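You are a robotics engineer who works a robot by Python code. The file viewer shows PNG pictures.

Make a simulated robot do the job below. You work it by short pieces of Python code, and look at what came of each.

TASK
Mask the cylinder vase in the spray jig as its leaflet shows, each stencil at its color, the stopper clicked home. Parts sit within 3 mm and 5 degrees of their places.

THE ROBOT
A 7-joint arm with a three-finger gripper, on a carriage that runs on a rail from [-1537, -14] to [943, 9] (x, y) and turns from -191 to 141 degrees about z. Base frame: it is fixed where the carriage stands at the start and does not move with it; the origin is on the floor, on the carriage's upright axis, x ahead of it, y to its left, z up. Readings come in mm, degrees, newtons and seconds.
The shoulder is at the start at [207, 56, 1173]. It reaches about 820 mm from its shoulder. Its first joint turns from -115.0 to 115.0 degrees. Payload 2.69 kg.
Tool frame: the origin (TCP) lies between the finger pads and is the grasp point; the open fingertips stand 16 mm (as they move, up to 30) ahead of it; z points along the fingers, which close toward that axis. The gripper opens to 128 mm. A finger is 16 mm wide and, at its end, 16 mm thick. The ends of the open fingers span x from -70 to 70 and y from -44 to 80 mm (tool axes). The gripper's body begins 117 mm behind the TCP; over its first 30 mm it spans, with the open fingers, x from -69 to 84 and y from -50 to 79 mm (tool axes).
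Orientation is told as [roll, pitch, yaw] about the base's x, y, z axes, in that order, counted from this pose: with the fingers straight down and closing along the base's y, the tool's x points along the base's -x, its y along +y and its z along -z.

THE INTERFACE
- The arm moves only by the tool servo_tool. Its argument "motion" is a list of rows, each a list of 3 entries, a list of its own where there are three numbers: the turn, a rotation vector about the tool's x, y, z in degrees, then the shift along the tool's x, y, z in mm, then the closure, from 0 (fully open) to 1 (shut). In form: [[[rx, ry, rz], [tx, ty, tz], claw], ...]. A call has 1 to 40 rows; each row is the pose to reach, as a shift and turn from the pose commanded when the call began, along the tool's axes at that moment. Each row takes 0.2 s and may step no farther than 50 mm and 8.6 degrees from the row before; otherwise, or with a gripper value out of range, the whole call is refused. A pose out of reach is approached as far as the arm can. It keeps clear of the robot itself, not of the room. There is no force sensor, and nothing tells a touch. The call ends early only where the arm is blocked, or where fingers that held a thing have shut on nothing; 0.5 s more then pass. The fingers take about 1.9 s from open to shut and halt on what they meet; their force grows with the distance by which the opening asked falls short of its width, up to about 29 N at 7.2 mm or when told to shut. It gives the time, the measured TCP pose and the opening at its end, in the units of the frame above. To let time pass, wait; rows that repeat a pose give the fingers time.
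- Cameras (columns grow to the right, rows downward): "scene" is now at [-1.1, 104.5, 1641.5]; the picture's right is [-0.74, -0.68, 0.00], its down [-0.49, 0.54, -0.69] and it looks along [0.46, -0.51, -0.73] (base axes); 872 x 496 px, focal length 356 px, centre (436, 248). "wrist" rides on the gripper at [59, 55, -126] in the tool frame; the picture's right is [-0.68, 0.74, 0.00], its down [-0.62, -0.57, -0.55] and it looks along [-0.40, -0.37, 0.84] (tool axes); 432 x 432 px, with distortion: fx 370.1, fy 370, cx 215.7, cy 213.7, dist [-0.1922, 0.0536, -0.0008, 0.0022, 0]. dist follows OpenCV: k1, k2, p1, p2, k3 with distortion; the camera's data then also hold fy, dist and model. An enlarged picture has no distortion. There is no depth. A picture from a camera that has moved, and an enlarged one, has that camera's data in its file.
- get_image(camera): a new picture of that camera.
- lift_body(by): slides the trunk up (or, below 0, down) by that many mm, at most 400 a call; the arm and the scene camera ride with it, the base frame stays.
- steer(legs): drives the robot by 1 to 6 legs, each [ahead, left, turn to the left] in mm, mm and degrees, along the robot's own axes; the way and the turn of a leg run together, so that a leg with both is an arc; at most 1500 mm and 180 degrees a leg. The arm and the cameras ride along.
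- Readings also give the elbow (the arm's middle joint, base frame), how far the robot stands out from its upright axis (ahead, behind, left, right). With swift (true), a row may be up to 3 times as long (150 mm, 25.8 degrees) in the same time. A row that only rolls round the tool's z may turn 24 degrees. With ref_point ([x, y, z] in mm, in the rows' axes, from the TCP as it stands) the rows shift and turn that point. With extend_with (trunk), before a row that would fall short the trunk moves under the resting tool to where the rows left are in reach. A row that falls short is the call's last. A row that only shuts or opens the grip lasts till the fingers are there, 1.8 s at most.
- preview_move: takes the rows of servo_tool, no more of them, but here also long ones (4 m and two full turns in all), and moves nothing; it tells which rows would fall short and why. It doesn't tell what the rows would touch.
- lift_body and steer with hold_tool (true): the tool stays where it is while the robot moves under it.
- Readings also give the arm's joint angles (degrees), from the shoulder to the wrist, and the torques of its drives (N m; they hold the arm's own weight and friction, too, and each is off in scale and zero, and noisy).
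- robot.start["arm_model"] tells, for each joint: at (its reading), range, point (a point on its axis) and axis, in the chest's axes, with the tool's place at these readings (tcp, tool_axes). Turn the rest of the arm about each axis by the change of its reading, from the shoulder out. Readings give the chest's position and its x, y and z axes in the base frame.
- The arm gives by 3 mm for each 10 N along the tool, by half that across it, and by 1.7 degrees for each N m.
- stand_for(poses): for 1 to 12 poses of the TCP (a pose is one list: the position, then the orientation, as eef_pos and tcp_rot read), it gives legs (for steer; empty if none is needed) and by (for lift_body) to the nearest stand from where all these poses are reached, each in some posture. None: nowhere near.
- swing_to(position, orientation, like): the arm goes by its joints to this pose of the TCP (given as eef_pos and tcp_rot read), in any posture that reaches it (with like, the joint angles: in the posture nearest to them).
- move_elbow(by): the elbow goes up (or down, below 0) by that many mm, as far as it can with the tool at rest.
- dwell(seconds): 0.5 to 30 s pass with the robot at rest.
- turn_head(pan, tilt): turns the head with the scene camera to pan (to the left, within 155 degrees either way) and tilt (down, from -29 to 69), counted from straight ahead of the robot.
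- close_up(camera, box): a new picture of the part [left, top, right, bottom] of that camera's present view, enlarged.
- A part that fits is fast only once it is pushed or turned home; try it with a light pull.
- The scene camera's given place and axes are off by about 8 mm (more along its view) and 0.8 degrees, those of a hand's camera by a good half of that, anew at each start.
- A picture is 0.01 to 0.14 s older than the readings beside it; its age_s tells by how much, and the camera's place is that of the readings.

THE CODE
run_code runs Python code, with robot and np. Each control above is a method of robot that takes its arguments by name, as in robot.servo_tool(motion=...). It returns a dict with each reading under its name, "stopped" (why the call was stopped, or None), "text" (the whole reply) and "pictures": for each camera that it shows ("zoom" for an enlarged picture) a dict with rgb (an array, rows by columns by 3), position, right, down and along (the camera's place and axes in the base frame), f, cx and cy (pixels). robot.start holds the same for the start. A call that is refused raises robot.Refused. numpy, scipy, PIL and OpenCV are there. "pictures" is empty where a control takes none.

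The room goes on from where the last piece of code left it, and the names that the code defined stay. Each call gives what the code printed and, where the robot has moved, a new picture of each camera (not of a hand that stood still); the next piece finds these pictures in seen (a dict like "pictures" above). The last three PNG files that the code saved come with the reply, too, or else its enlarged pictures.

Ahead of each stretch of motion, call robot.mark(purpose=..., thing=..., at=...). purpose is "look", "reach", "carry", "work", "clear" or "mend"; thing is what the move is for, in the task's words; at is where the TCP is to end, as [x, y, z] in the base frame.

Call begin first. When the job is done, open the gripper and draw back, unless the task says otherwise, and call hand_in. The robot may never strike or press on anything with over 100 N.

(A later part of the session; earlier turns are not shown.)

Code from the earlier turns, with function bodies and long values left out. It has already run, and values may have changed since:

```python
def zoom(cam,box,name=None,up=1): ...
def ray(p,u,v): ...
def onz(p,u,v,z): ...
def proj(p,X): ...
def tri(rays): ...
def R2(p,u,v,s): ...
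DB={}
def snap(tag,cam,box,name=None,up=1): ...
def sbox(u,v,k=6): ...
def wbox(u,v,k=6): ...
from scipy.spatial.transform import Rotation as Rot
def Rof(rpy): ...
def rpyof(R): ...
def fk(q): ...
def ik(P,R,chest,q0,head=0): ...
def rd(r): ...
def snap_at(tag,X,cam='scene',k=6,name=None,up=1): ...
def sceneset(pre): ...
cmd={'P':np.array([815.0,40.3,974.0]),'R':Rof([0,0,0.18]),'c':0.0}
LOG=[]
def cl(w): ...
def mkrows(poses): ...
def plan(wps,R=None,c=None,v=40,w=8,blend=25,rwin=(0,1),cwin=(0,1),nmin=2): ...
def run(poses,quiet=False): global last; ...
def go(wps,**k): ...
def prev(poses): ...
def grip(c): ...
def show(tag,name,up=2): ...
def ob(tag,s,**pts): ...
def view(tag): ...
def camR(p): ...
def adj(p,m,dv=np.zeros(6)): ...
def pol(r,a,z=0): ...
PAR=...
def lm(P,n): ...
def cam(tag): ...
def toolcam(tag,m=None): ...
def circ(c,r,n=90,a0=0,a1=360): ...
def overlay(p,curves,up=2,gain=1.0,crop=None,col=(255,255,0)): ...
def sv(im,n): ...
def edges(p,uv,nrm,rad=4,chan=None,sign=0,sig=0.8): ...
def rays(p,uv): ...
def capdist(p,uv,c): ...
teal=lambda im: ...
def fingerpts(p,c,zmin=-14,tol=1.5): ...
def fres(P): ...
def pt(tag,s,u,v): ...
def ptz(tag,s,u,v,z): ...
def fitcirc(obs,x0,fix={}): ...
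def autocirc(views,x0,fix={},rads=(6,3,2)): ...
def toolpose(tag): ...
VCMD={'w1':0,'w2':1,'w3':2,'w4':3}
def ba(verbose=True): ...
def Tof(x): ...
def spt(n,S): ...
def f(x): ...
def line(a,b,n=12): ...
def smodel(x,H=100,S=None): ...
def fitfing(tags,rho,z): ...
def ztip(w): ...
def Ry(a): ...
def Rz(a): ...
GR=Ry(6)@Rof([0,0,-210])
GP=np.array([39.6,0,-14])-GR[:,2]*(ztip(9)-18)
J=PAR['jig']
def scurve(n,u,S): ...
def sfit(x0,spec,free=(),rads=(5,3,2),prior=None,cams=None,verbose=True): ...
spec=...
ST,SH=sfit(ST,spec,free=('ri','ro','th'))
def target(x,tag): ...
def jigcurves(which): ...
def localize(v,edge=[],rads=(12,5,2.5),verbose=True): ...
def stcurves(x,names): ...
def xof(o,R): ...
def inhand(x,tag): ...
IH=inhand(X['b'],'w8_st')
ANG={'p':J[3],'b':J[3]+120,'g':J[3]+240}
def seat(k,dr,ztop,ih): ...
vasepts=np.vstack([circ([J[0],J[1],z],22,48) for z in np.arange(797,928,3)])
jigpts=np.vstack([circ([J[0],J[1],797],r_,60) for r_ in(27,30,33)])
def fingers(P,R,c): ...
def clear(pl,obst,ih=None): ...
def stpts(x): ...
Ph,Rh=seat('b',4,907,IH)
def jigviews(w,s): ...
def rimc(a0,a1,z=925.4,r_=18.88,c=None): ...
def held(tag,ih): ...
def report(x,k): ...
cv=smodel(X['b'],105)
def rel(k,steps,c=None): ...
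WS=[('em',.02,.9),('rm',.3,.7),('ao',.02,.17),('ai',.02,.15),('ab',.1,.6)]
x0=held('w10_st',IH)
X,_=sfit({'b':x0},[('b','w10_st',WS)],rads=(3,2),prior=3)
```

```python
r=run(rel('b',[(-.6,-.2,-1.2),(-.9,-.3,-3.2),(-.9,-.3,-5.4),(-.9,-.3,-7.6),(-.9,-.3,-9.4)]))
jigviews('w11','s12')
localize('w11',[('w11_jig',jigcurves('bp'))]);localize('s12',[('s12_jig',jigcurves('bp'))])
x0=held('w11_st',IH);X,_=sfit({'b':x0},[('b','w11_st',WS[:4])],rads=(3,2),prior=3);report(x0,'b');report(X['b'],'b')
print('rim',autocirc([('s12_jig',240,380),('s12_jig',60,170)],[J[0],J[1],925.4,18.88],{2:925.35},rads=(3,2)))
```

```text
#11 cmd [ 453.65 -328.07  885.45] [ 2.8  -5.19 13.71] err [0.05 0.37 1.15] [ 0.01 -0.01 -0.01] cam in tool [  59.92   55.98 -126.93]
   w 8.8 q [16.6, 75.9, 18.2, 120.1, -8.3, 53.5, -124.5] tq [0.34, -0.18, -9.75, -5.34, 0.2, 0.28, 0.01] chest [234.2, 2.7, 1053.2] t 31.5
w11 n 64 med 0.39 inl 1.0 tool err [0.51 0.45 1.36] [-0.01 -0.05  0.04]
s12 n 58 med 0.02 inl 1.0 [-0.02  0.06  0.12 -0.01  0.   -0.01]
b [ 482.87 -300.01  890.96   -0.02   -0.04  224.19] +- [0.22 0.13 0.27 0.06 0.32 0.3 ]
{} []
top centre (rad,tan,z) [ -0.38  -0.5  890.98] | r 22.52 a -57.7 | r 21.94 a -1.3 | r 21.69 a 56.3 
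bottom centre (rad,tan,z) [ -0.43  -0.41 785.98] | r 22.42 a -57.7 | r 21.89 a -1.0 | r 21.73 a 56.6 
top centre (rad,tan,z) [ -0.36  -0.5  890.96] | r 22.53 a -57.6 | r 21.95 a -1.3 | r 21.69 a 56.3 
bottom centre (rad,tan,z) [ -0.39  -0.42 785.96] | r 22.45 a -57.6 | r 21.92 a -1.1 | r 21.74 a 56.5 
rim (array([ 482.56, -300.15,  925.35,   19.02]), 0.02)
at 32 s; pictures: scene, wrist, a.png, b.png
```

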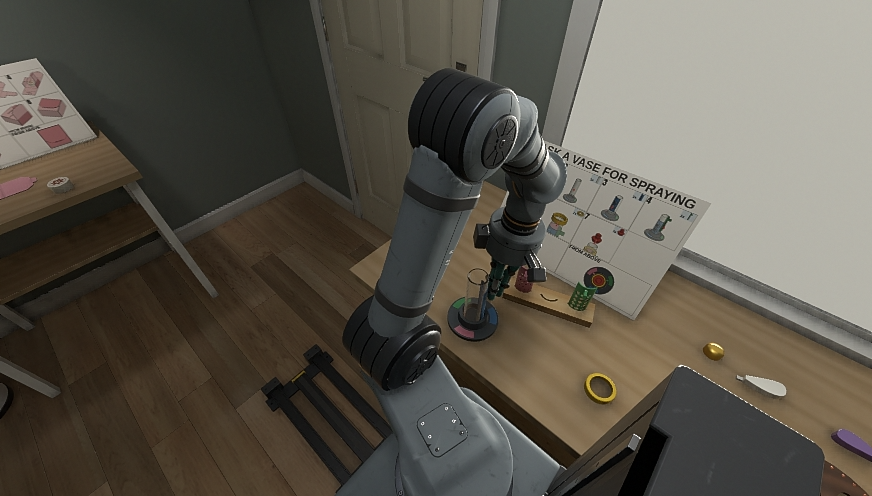

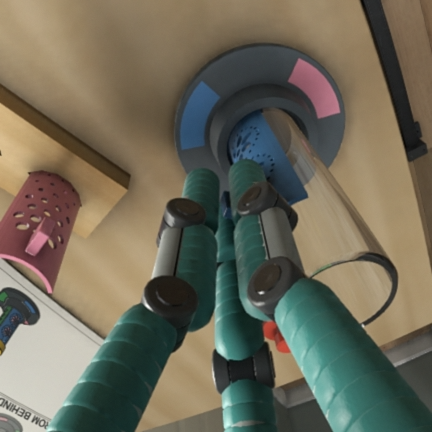

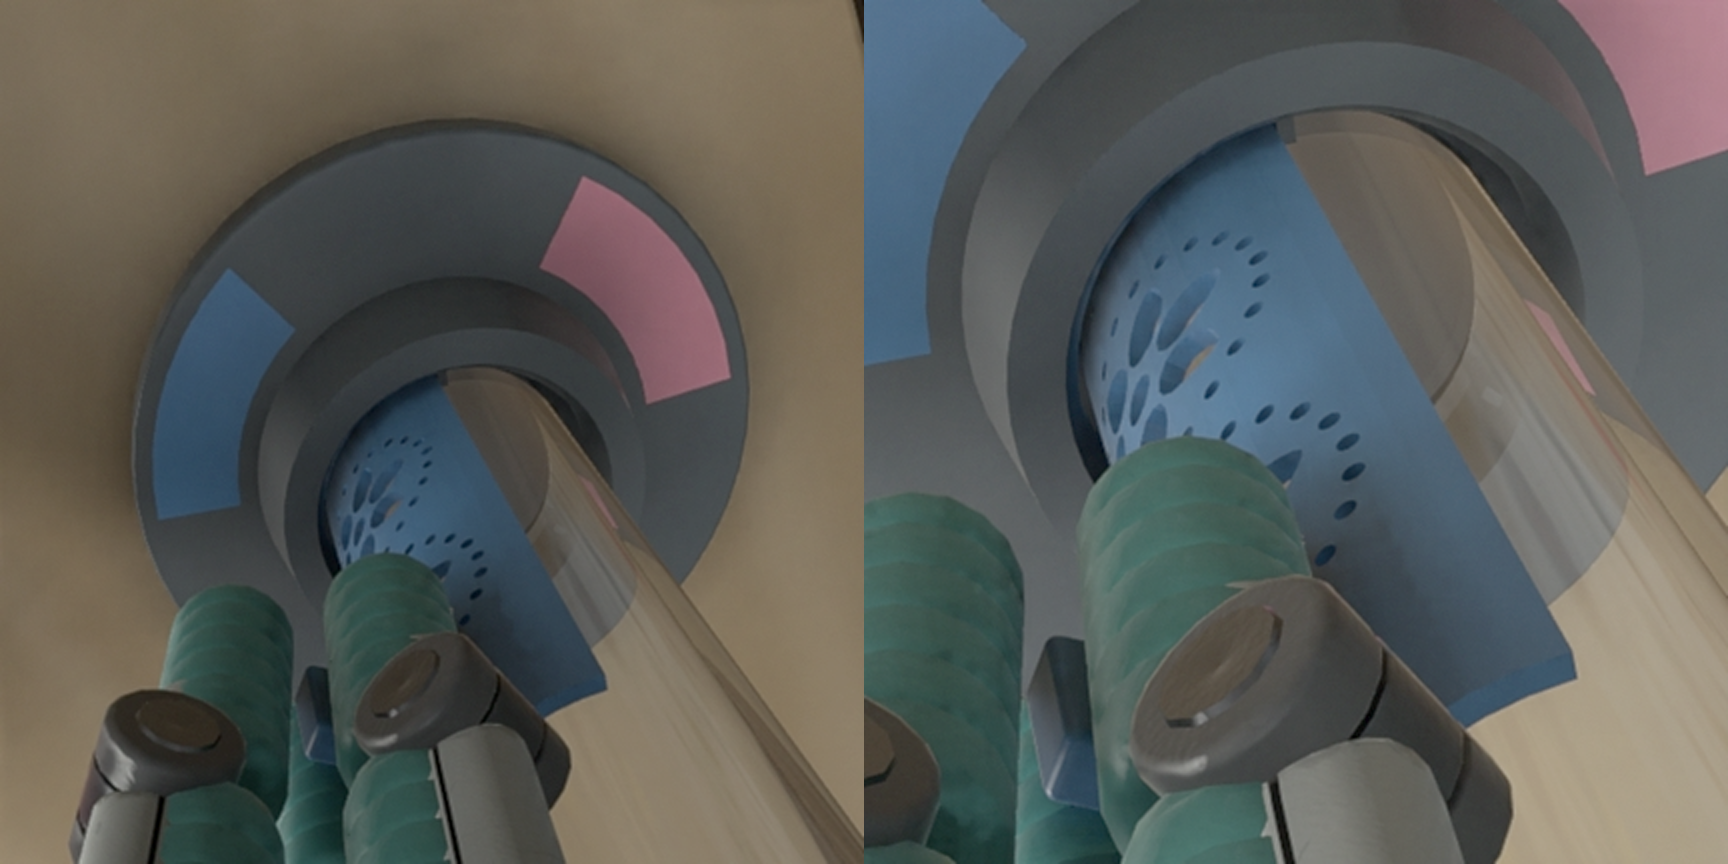

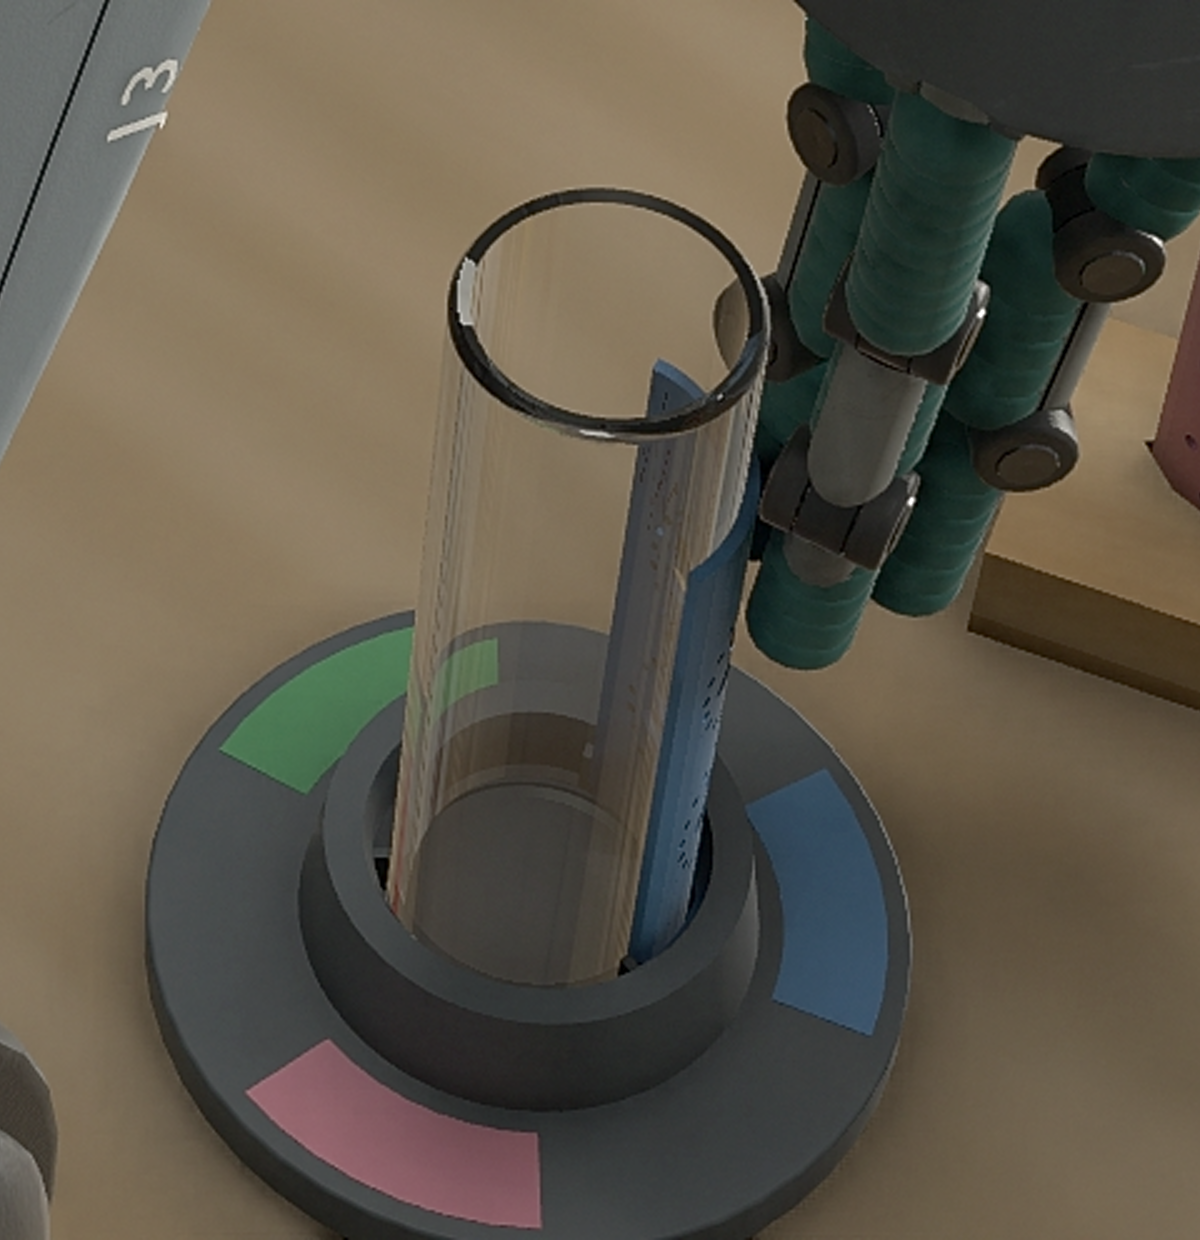

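```python
snap('w11_rack','wrist',wbox(75,215,2.8))
localize('w11',[('w11_jig',jigcurves('bp')),('w11_rack',stcurves(ST['p'],[('ao',0,.9),('ai',0,.9),('em',0,.8),('ep',.2,.8)]))],rads=(6,2.5));report(held('w11_st',IH),'b')
robot.mark(purpose='clear',thing='blue stencil',at=(cmd['P']+pol(30,ANG['b'],3)).tolist())
grip(cl(14.5))
o,R=Tof(ST['g']);Pg,Rg=o+R@GP,R@GR
P0=cmd['P'].copy()
back=[(P0+pol(d,ANG['b']),cmd['R'],cl(w)) for d,w in((1.5,15),(5,19),(12,24),(22,28))]
sav=dict(cmd);cmd['P'],cmd['R'],cmd['c']=back[-1]
pl=plan([P0+pol(50,ANG['b'],15),Pg-Rg[:,2]*62,Pg-Rg[:,2]*38],R=Rg,rwin=(0,.92),blend=20,w=8.4);cmd.update(sav)
clear(back+pl,dict(pink=stpts(ST['p']),green=stpts(ST['g']),vase=vasepts))
robot.mark(purpose='reach',thing='green stencil',at=Pg.tolist())
r=run(back+pl);VCMD['w12']=len(LOG)-1
snap('w12_st','wrist',wbox(235,165,2.5),'a.png',2.5)
snap('w12_top','wrist',wbox(290,72,3),'b.png',2.5)
snap_at('s13_jig',[482.8,-300.4,850],'scene',6,'c.png',2);
```

```text
w11 n 94 med 0.35 inl 1.0 tool err [0.51 0.5  1.04] [-0.03 -0.11  0.02]
top centre (rad,tan,z) [ -0.42  -0.52 890.68] | r 22.52 a -57.8 | r 21.90 a -1.3 | r 21.64 a 56.4 
bottom centre (rad,tan,z) [ -0.52  -0.35 785.68] | r 22.32 a -57.8 | r 21.79 a -0.9 | r 21.73 a 56.9 
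#12 cmd [ 453.65 -328.07  885.45] [ 2.8  -5.19 13.71] err [-0.05  0.47  1.15] [ 0.01 -0.01 -0.01] cam in tool [  59.88   56.17 -126.91]
   w 14.1 q [16.6, 75.9, 18.2, 120.1, -8.3, 53.5, -124.5] tq [0.65, -0.43, -9.54, -5.7, 0.15, 0.37, 0.02] chest [234.2, 2.7, 1053.2] t 32.1
pink fingers [68, 63, 56, 48, 48, 46, 44, 34, 26, 24, 28, 36, 42, 51, 57, 60, 65, 72, 81, 89, 88, 86, 86]
green fingers [164, 158, 149, 137, 135, 131, 123, 114, 106, 97, 89, 79, 65, 53, 42, 33, 28, 26, 27, 25, 17, 12, 10]
vase fingers [4, 7, 13, 22, 23, 27, 33, 41, 50, 61, 71, 82, 94, 106, 118, 131, 144, 158, 171, 185, 187, 187, 187]
#13 cmd [ 303.78 -447.69  907.02] [   4.37   -7.11 -102.38] err [-0.38  1.09 -0.72] [-0.02 -0.13 -0.  ] cam in tool [  59.52   53.61 -126.23]
   w 27.5 q [30.5, 82.5, 25.2, 102.5, -6.4, 54.1, -30.3] tq [0.81, -0.29, -11.9, -6.59, 0.18, 0.12, -0.03] chest [234.1, 2.7, 1053.2] t 37.0
at 37 s; pictures: scene, wrist, a.png, b.png, c.png
```

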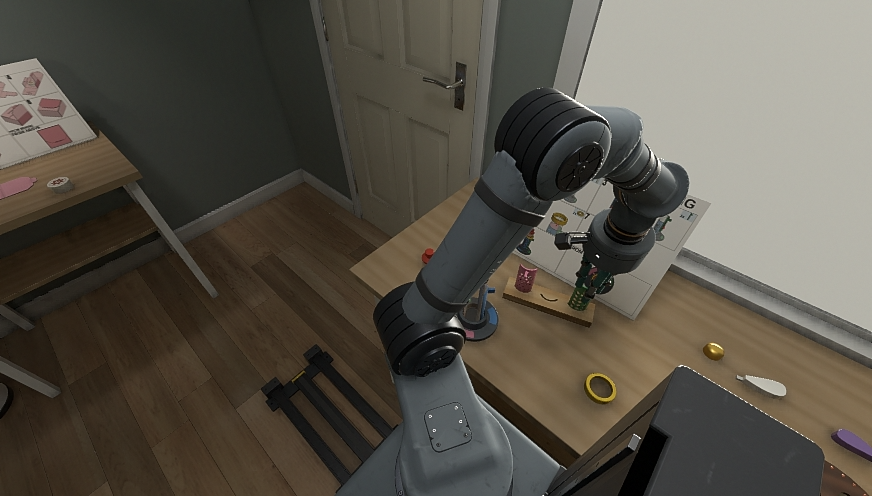

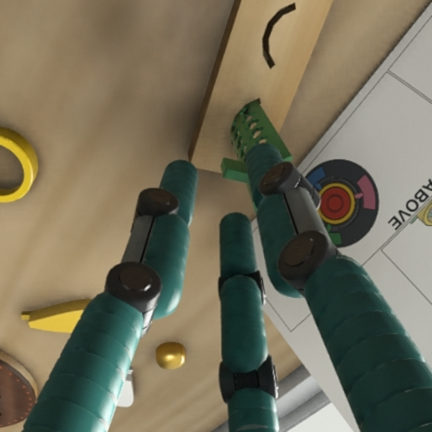

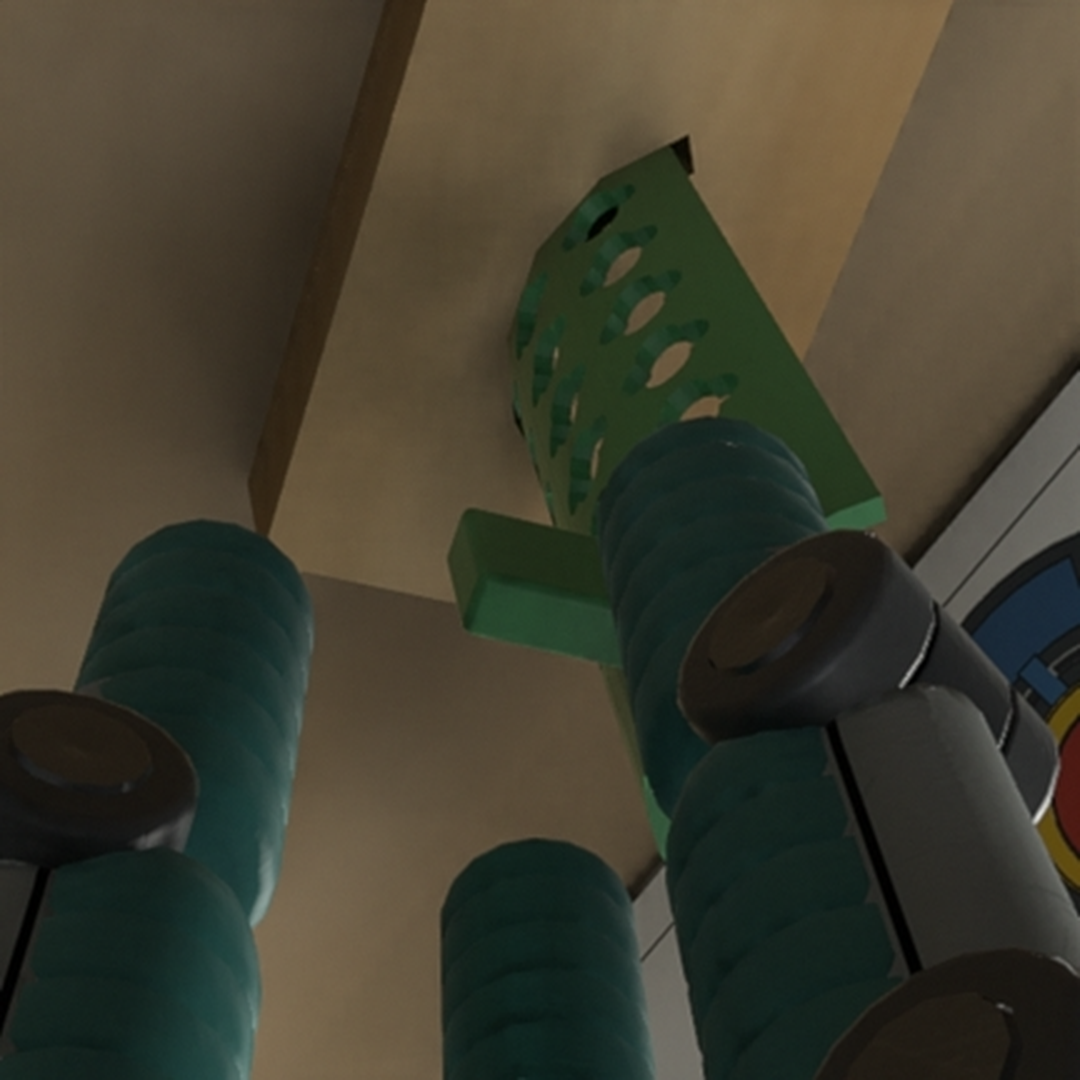

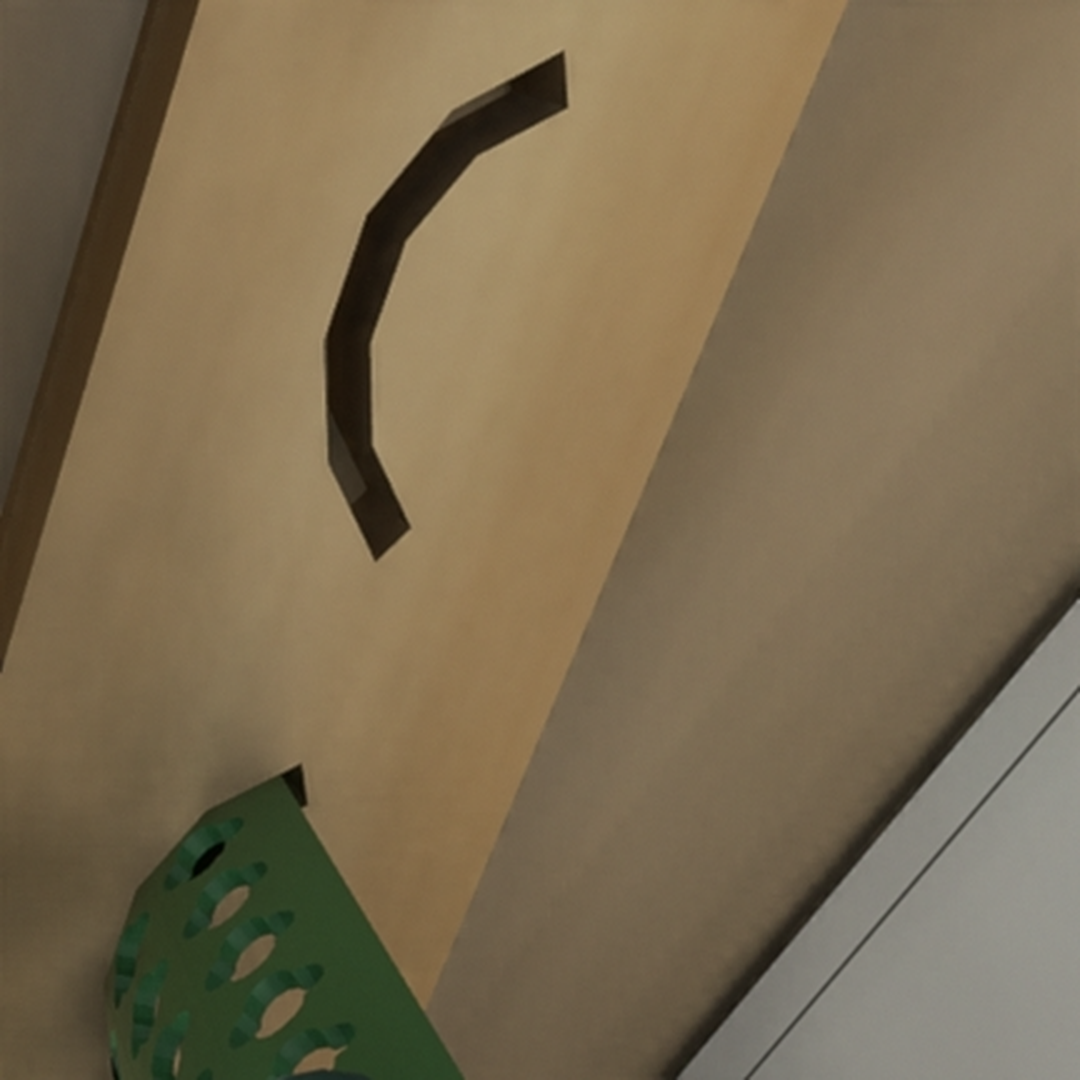

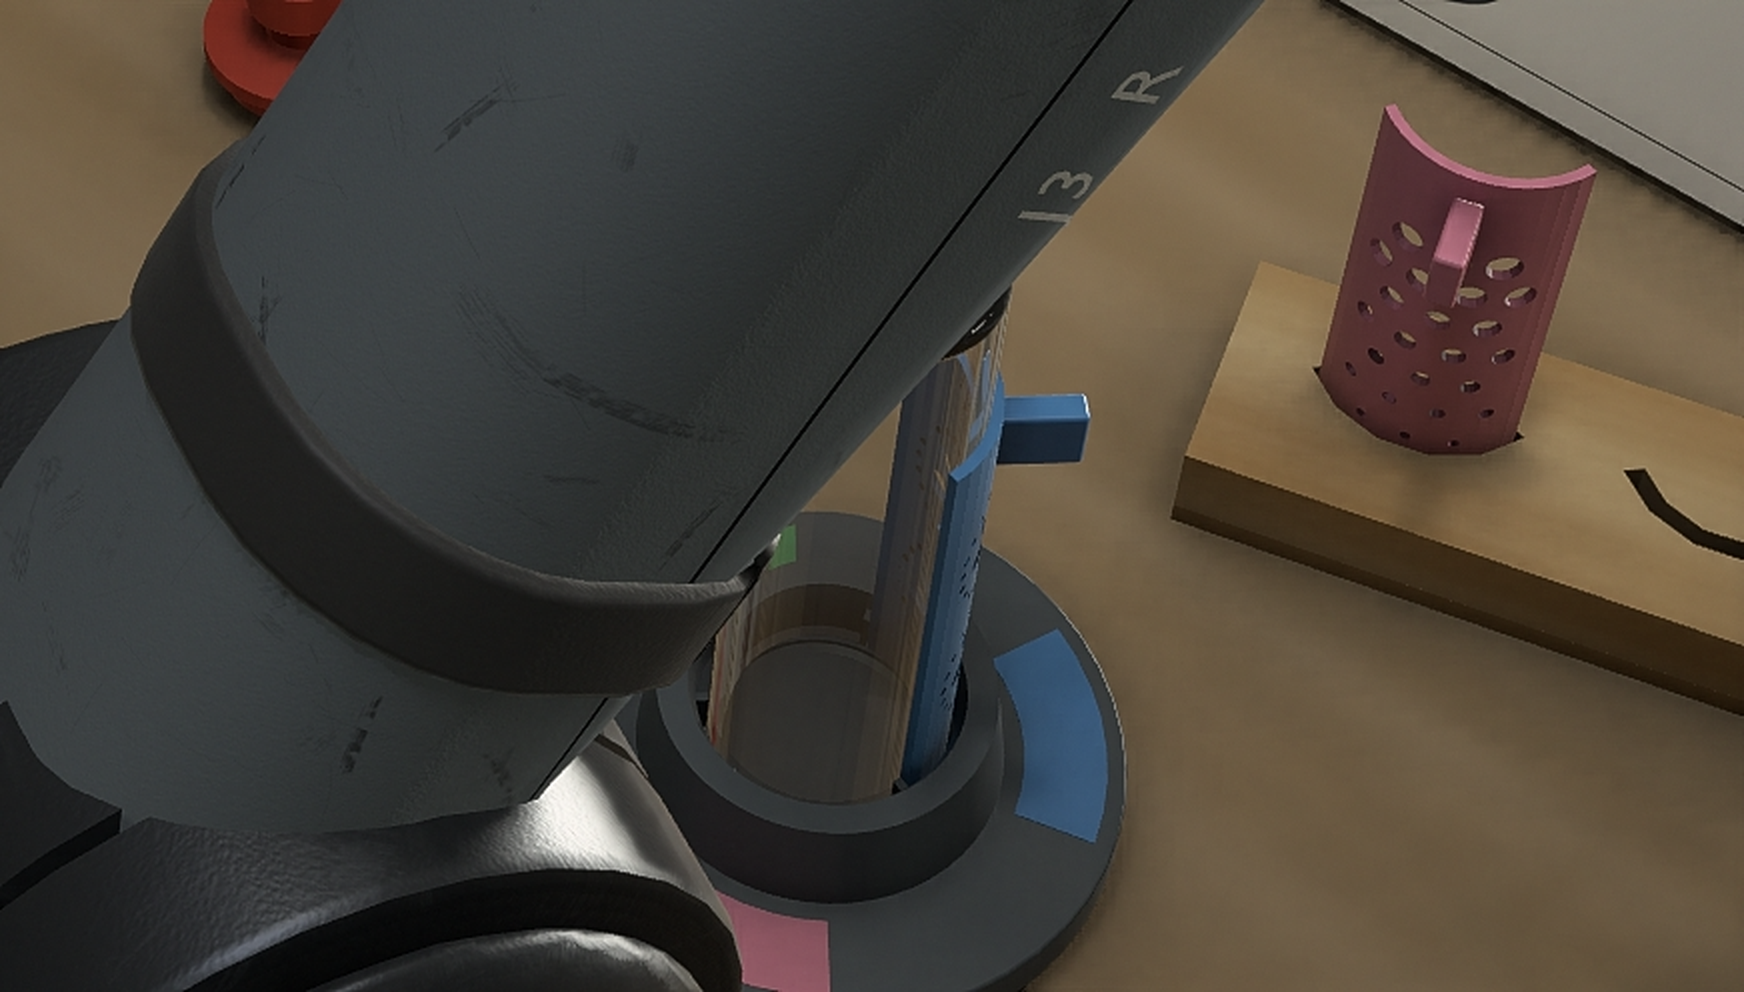

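```python
snap('w12_ring','wrist',wbox(20,165,4.5));snap('w12_leaf','wrist',wbox(290,330,6),'b.png',2.5)
ob('w12_top',2.5,Sb1=(565,50),Sb2=(375,562),Sg1=(302,763));ob('w12_st',2.5,Td=(248,483))
def rackc(a,b,u0=0,u1=1): return lambda u:lm(PAR,a)+np.outer(u0+(u1-u0)*u,lm(PAR,b)-lm(PAR,a))
localize('w12',[('w12_st',[rackc('Rd','Ra',0.05,.4),rackc('Rc','Rb',.2,.45),rackc('Rd','Rc',.1,.3)])],rads=(3,2))
spec_g=[s_ for s_ in spec if s_[0]=='g']+[('g','w12_st',[('em',.02,.75),('rm',.3,.7),('ao',.01,.07)])]
Xg,_=sfit({'g':ST['g']},spec_g,rads=(8,4,2))
sv(np.hstack([overlay(cam('w12_st'),smodel(x,88),2,1.3) for x in (ST['g'],Xg['g'])]),'a.png')
```

```text
w12 n 28 med 0.37 inl 0.89 tool err [ 0.49 -0.51 -0.86] [ 0.01 -0.13  0.09]
g [ 317.95 -491.36  875.43   -2.12   -0.98  107.97] +- [0.06 0.05 0.06 0.08 0.07 0.13]
{} [('g', 'w1_st2', 'rm', 0.5, 0.5), ('g', 'w1_st2', 'rp', -0.7, 0.7), ('g', 'w2_st', 'ao', 0.5, 0.5), ('g', 'w2_st', 'rp', 0.7, 0.7)]
at 37 s; pictures: b.png, a.png
```

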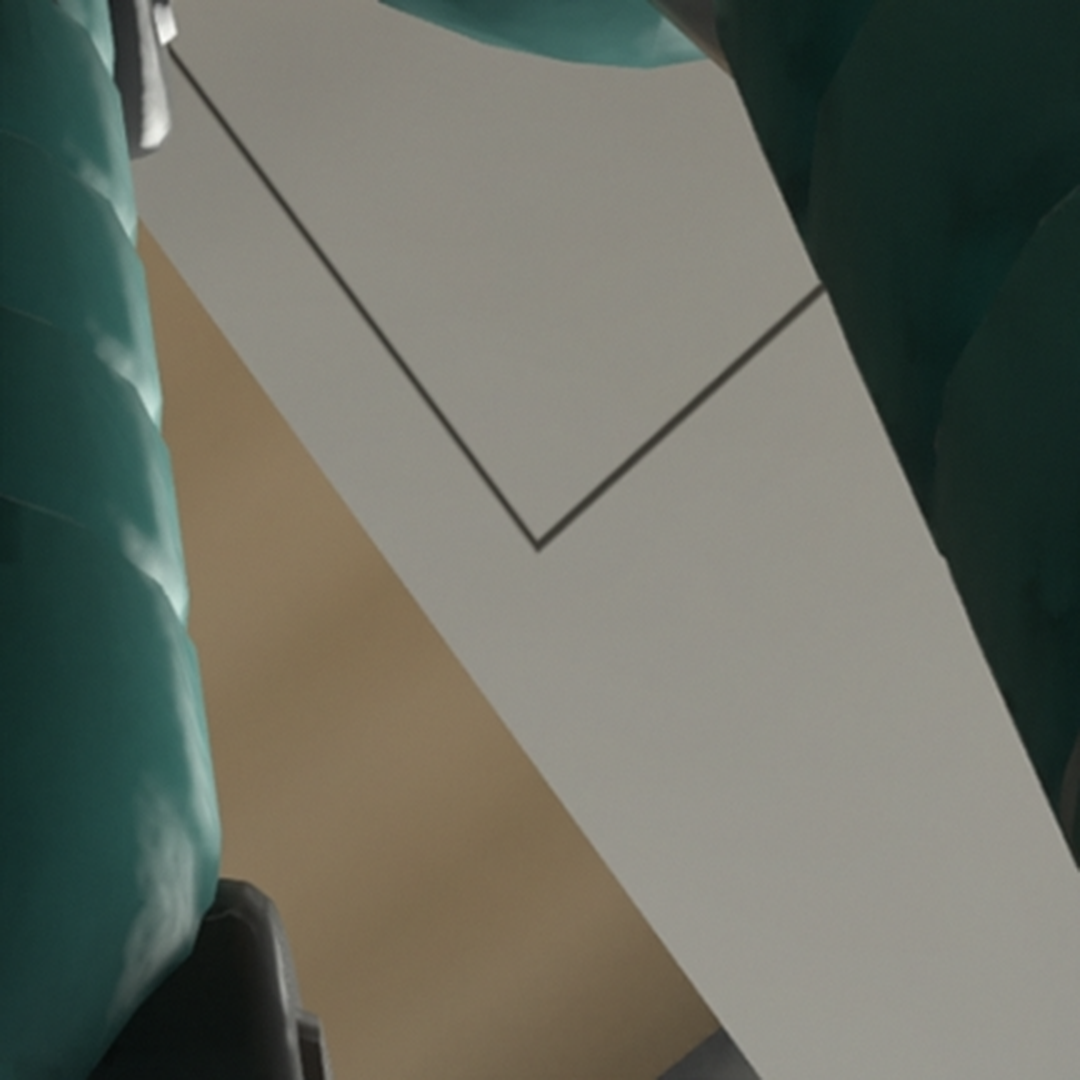

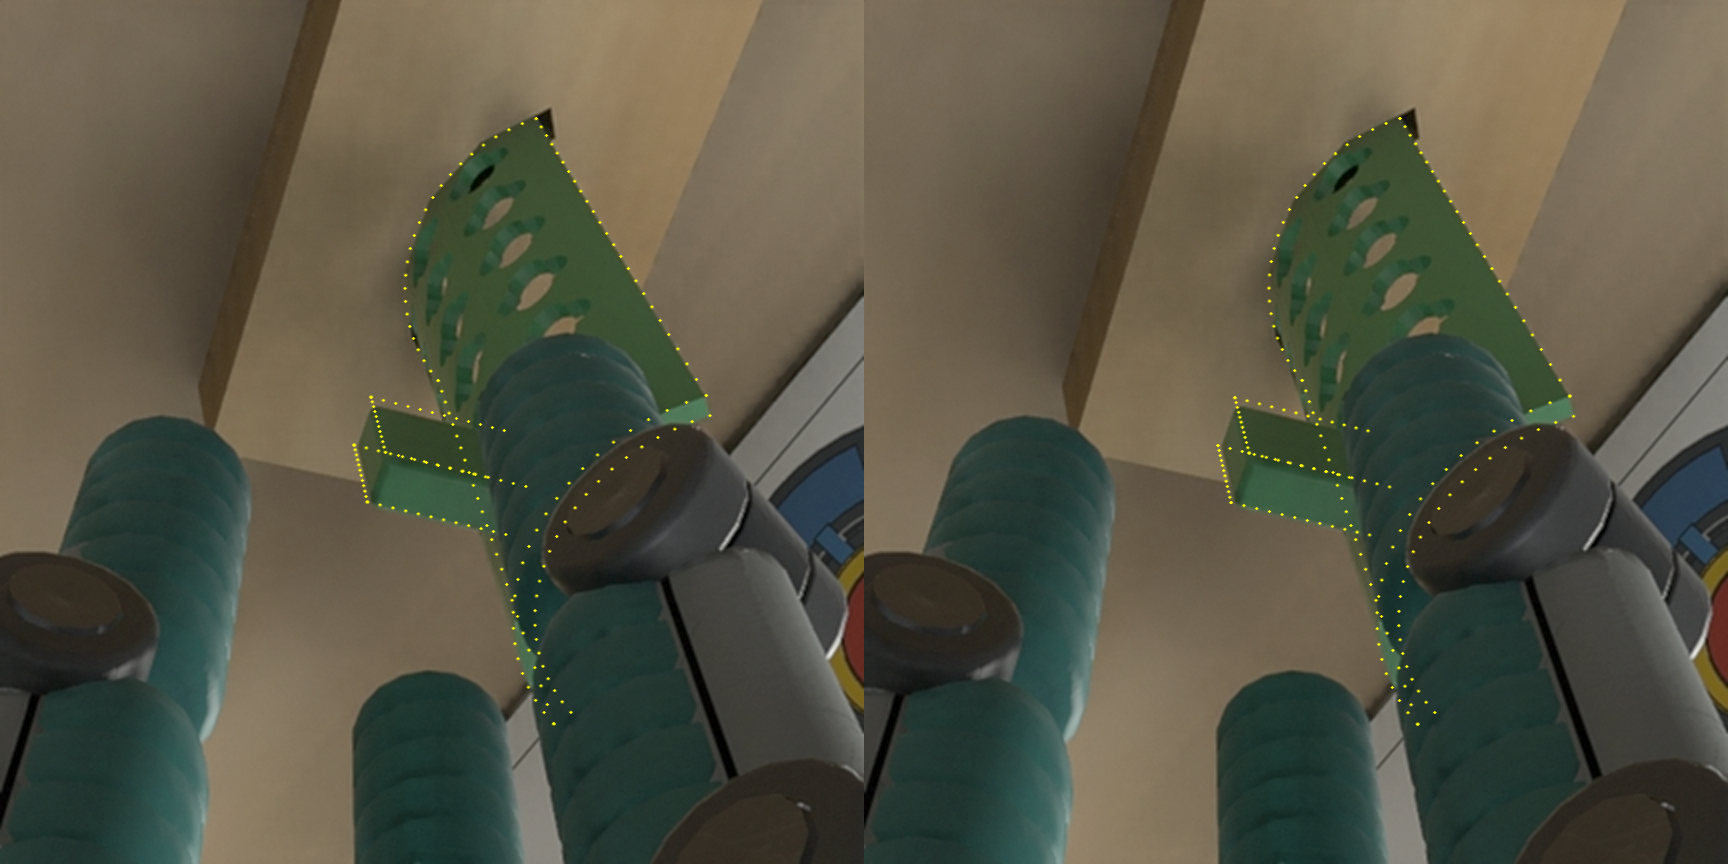

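```python
ST['g']=Xg['g']
Pg,Rg=target(ST['g'],'w12_st')
robot.mark(purpose='reach',thing='green stencil',at=Pg.tolist())
r=run(plan([Pg],R=Rg,c=cl(20),v=14)+[(Pg,Rg,1.0)])
assert 7.5<r['gripper_width']<10.5
robot.mark(purpose='carry',thing='green stencil',at=seat('g',0,890,(GP,GR))[0].tolist())
r=go([Pg+Tof(ST['g'])[1][:,2]*42],v=12)
snap('w13_st','wrist',wbox(262,160,3.2));snap('w13_top','wrist',wbox(245,105,2.2),'a.png',2.5)
snap_at('s14_st',[340,-470,850],'scene',6,'b.png',2);VCMD['w13']=len(LOG)-1
```

```text
#14 cmd [ 305.03 -452.41  870.26] [   4.29   -7.09 -102.4 ] err [ 1.07 -1.49  0.54] [ 0.04 -0.22  0.02] cam in tool [  60.24   54.06 -126.99]
   w 8.8 q [29.3, 83.2, 30.4, 103.4, -3.6, 47.0, -28.9] tq [0.7, -0.48, -12.4, -6.36, 0.19, 0.07, 0.02] chest [234.2, 2.7, 1053.2] t 39.2
#15 cmd [ 304.31 -450.86  912.23] [   4.29   -7.09 -102.4 ] err [ 1.79 -0.34 -2.13] [ 0.04 -0.22  0.02] cam in tool [  59.65   52.9  -125.42]
   w 8.8 q [31.3, 81.4, 25.0, 101.6, -7.1, 55.5, -30.0] tq [0.49, -0.4, -12.09, -6.44, 0.2, 0.09, 0.02] chest [234.1, 2.7, 1053.2] t 40.7
at 41 s; pictures: scene, wrist, a.png, b.png
```

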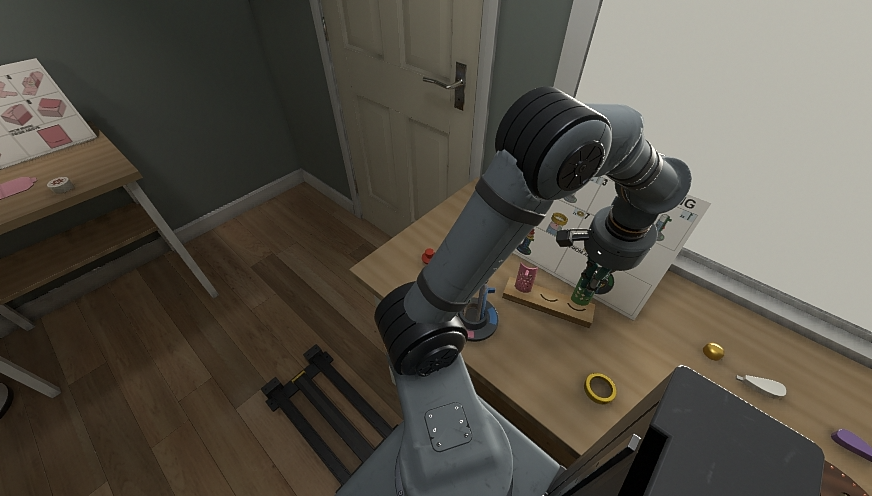

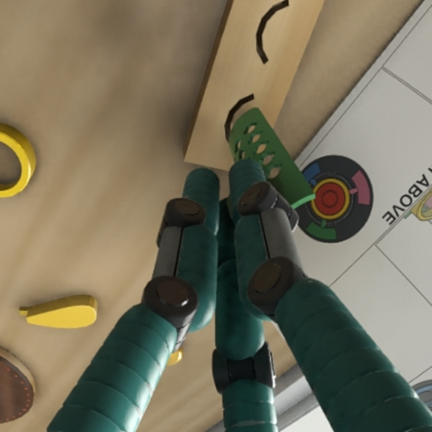

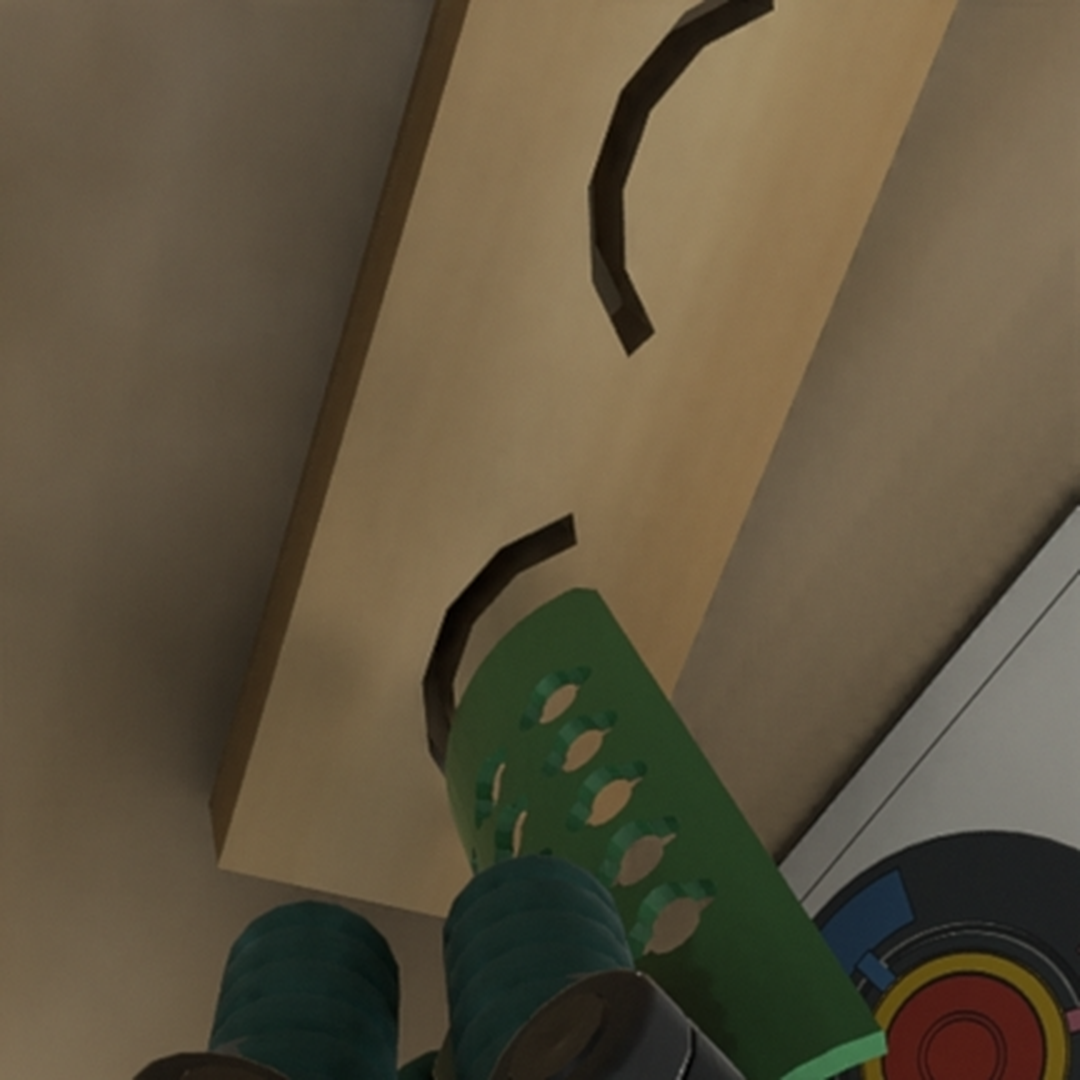

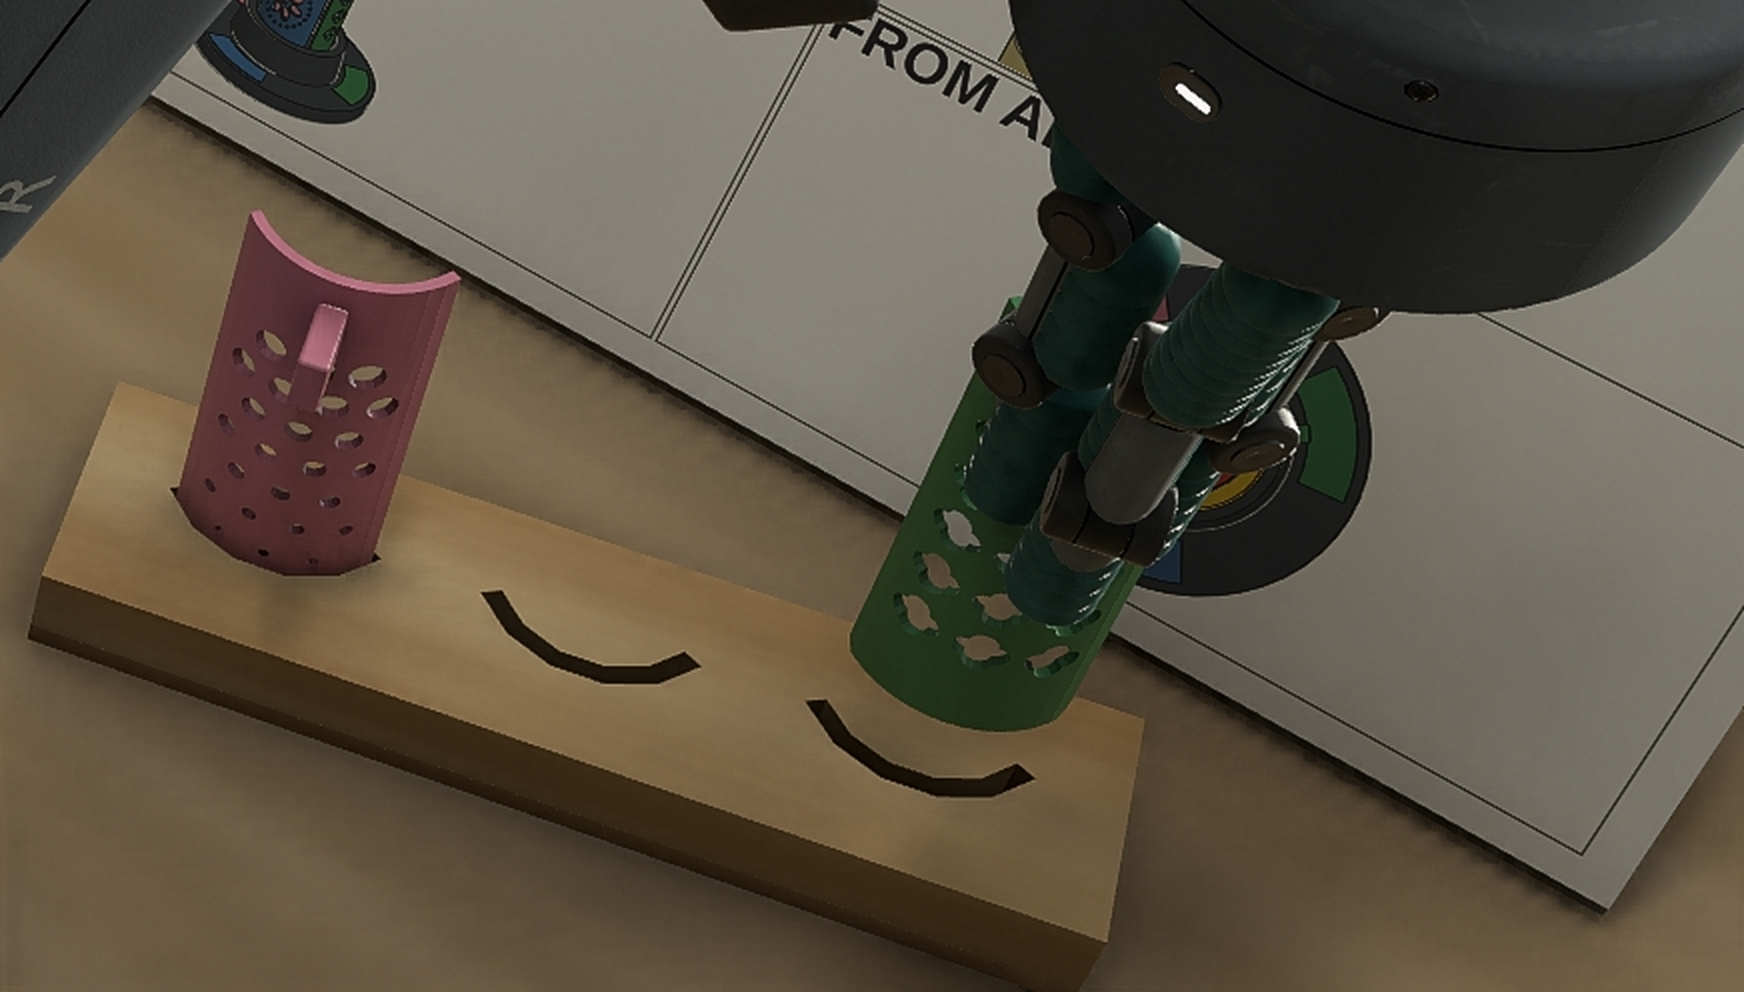

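```python
ob('w13_top',2.5,Sb2=(629,357),Sg1=(573,513),Td=(209,805),Rd=(218,868))
localize('w13',[('w13_top',[rackc('Rd','Ra',0.05,.6),rackc('Rc','Rb',.2,.6),rackc('Rd','Rc',.02,.5)])],rads=(3,2))
ob('s14_st',2,Ra=(42,576),Rb=(117,382),Rc=(1145,718),Rd=(1108,942),Ta=(28,638),Sp1=(169,489),Sb1=(480,593),Sb2=(701,666),Sg1=(805,702),Sg2=(1035,778),L3=(1582,853));localize('s14')
x0=held('w13_st',(GP,GR))
X,S_=sfit({'g':x0},[('g','w13_st',WS),('g','s14_st',[('em',.25,.9),('ep',.6,.9),('ab',.1,.9)])],rads=(12,6,3,2,2),prior=.3)
IH=inhand(X['g'],'w13_st');print(IH[0],Rot.from_matrix(IH[1]@GR.T).as_rotvec(degrees=True))
cv=smodel(X['g'],105)
sv(np.hstack([overlay(cam('w13_st'),cv,2,1.4),overlay(cam('s14_st'),cv,3.6,1.4,[390,135,630,375])]),'a.png')
ST['b']=np.array([J[0],J[1],890.3,0,0,ANG['b']])
Ph,Rh=seat('g',4,907,IH)
pl=plan([[335,-425,1000],[490,-390,1000],Ph+pol(52,ANG['g'],16),Ph],R=Rh,rwin=(.02,.9),blend=[35,40,28],w=8.4)
clear(pl,dict(pink=stpts(ST['p']),blue=stpts(ST['b']),vase=vasepts,jig=jigpts),IH);prev(pl);print(len(pl))
```

```text
w13 n 31 med 0.37 inl 0.97 tool err [ 0.42 -1.58 -1.82] [ 0.01 -0.15  0.34]
s14 n 16 med 1.16 inl 0.69 [ 0.17 -0.53 -0.27 -0.02  0.    0.02]
g [ 318.22 -493.42  914.83   -0.47   -0.43  108.15] +- [0.13 0.23 0.25 0.08 0.06 0.37]
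{} []
[43.18  0.08 -3.99] [-0.03  1.73  0.07]
pink fingers [95, 95, 97, 104, 112, 111, 104, 100, 99, 99, 100, 100, 101, 105, 114, 126, 130, 123, 119, 118]
pink held [89, 86, 82, 77, 70, 57, 40, 27, 23, 23, 22, 30, 47, 67, 87, 108, 119, 115, 110, 109]
blue fingers [179, 175, 171, 167, 162, 151, 135, 121, 112, 105, 97, 87, 72, 60, 58, 65, 56, 37, 25, 21]
blue held [188, 184, 180, 174, 165, 150, 133, 116, 99, 82, 65, 49, 36, 23, 30, 50, 40, 21, 10, 6]
vase fingers [193, 189, 182, 172, 161, 144, 124, 106, 92, 81, 73, 61, 46, 36, 37, 48, 44, 25, 13, 9]
vase held [204, 201, 197, 189, 180, 164, 146, 129, 112, 94, 75, 56, 37, 24, 22, 32, 32, 15, 5, 2]
jig fingers [209, 210, 212, 217, 221, 215, 204, 195, 188, 183, 178, 169, 156, 140, 127, 116, 99, 86, 81, 79]
jig held [195, 193, 192, 194, 193, 185, 171, 157, 143, 131, 118, 101, 82, 64, 49, 39, 26, 10, 5, 4]
every row is in reach
20
at 41 s; pictures: scene, wrist, a.png
```

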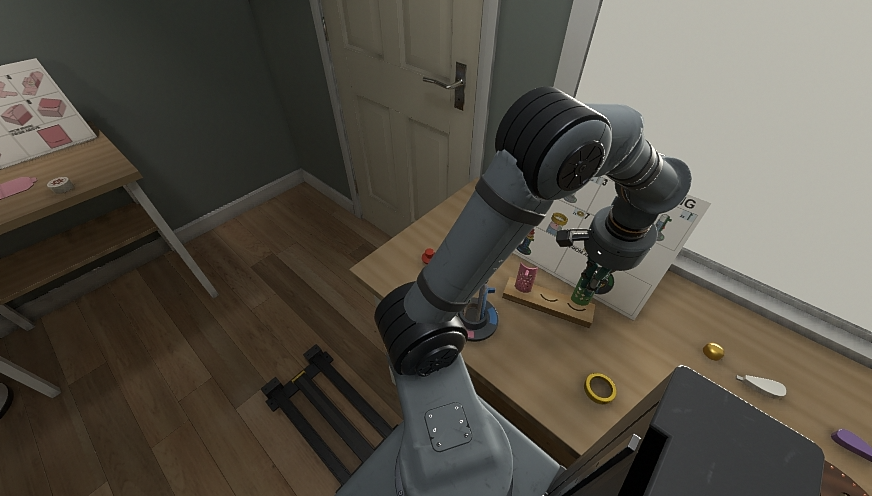

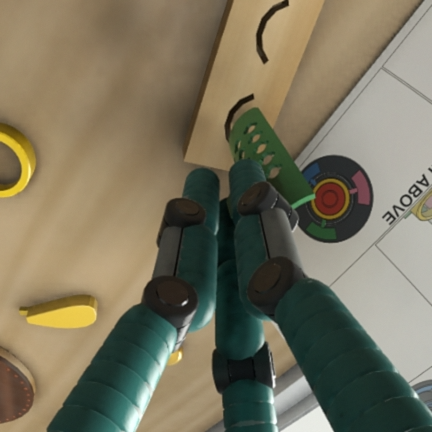

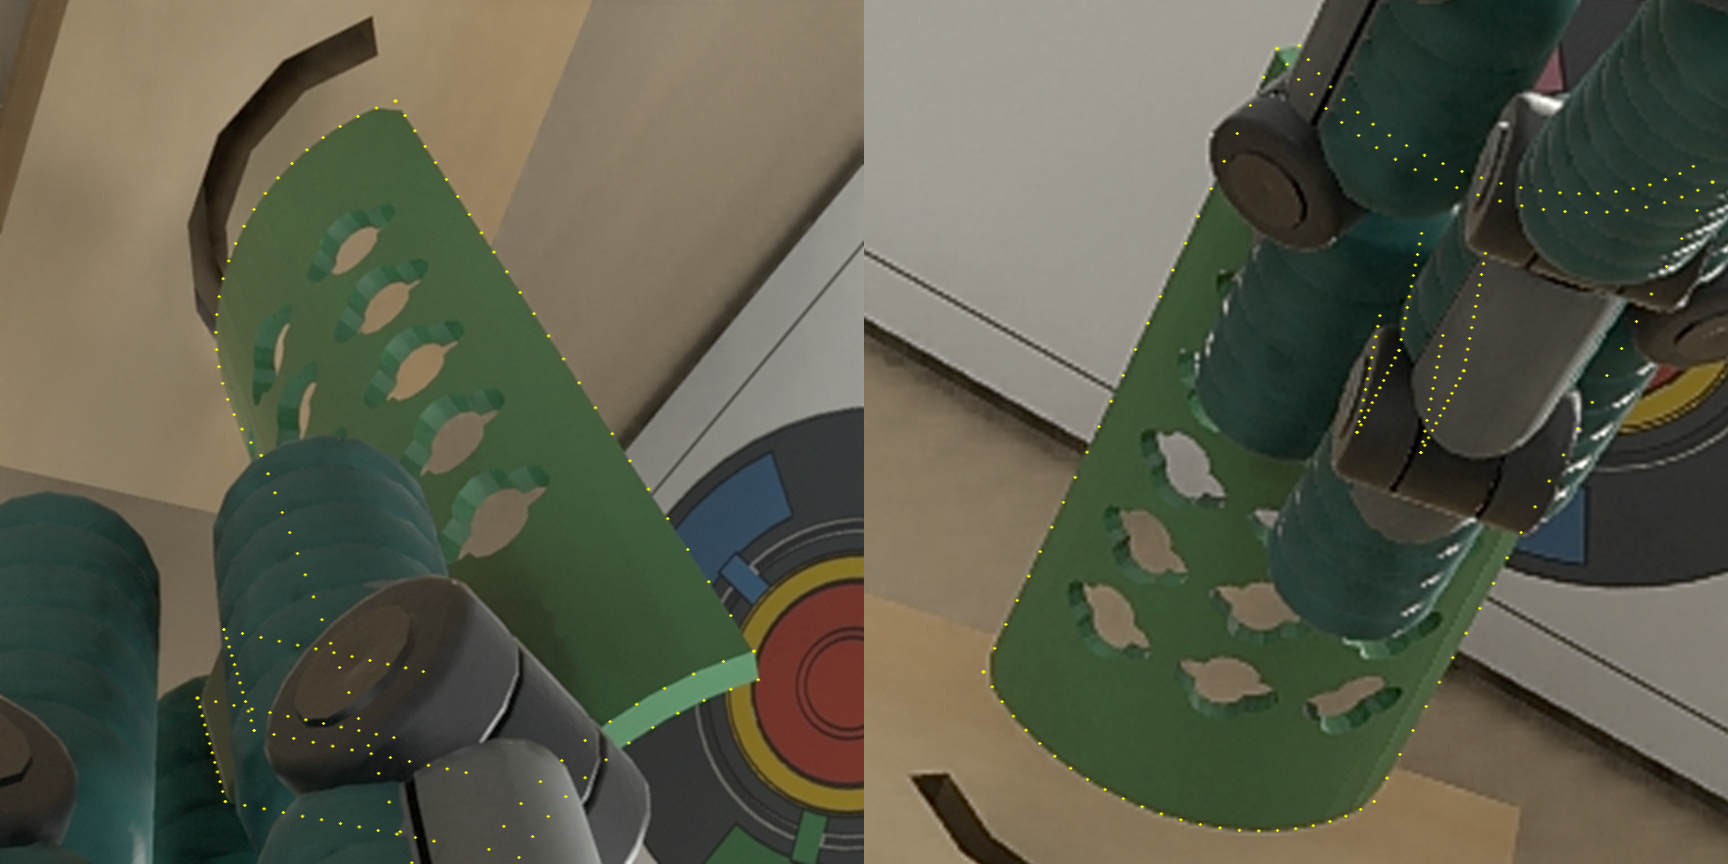

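```python
Ph,Rh=seat('g',4.5,907,IH)
r=go([[335,-425,1000],[490,-390,1000],Ph+pol(55,ANG['g'],16),Ph],R=Rh,rwin=(.02,.88),blend=[35,40,28],w=8.4,v=24)
jigviews('w14','s15')
```

```text
#16 cmd [ 528.85 -313.57  903.01] [  3.91  -6.68 133.98] err [ 0.35 -0.03 -0.51] [0.02 0.01 0.02] cam in tool [  58.95   54.3  -126.32]
   w 8.8 q [-7.5, 79.3, 26.6, 101.1, -25.8, 66.6, 140.3] tq [1.03, -0.55, -11.5, -6.48, -0.27, 0.28, 0.02] chest [234.2, 2.6, 1053.2] t 45.2
at 45 s; pictures: scene, wrist, a.png, b.png
```

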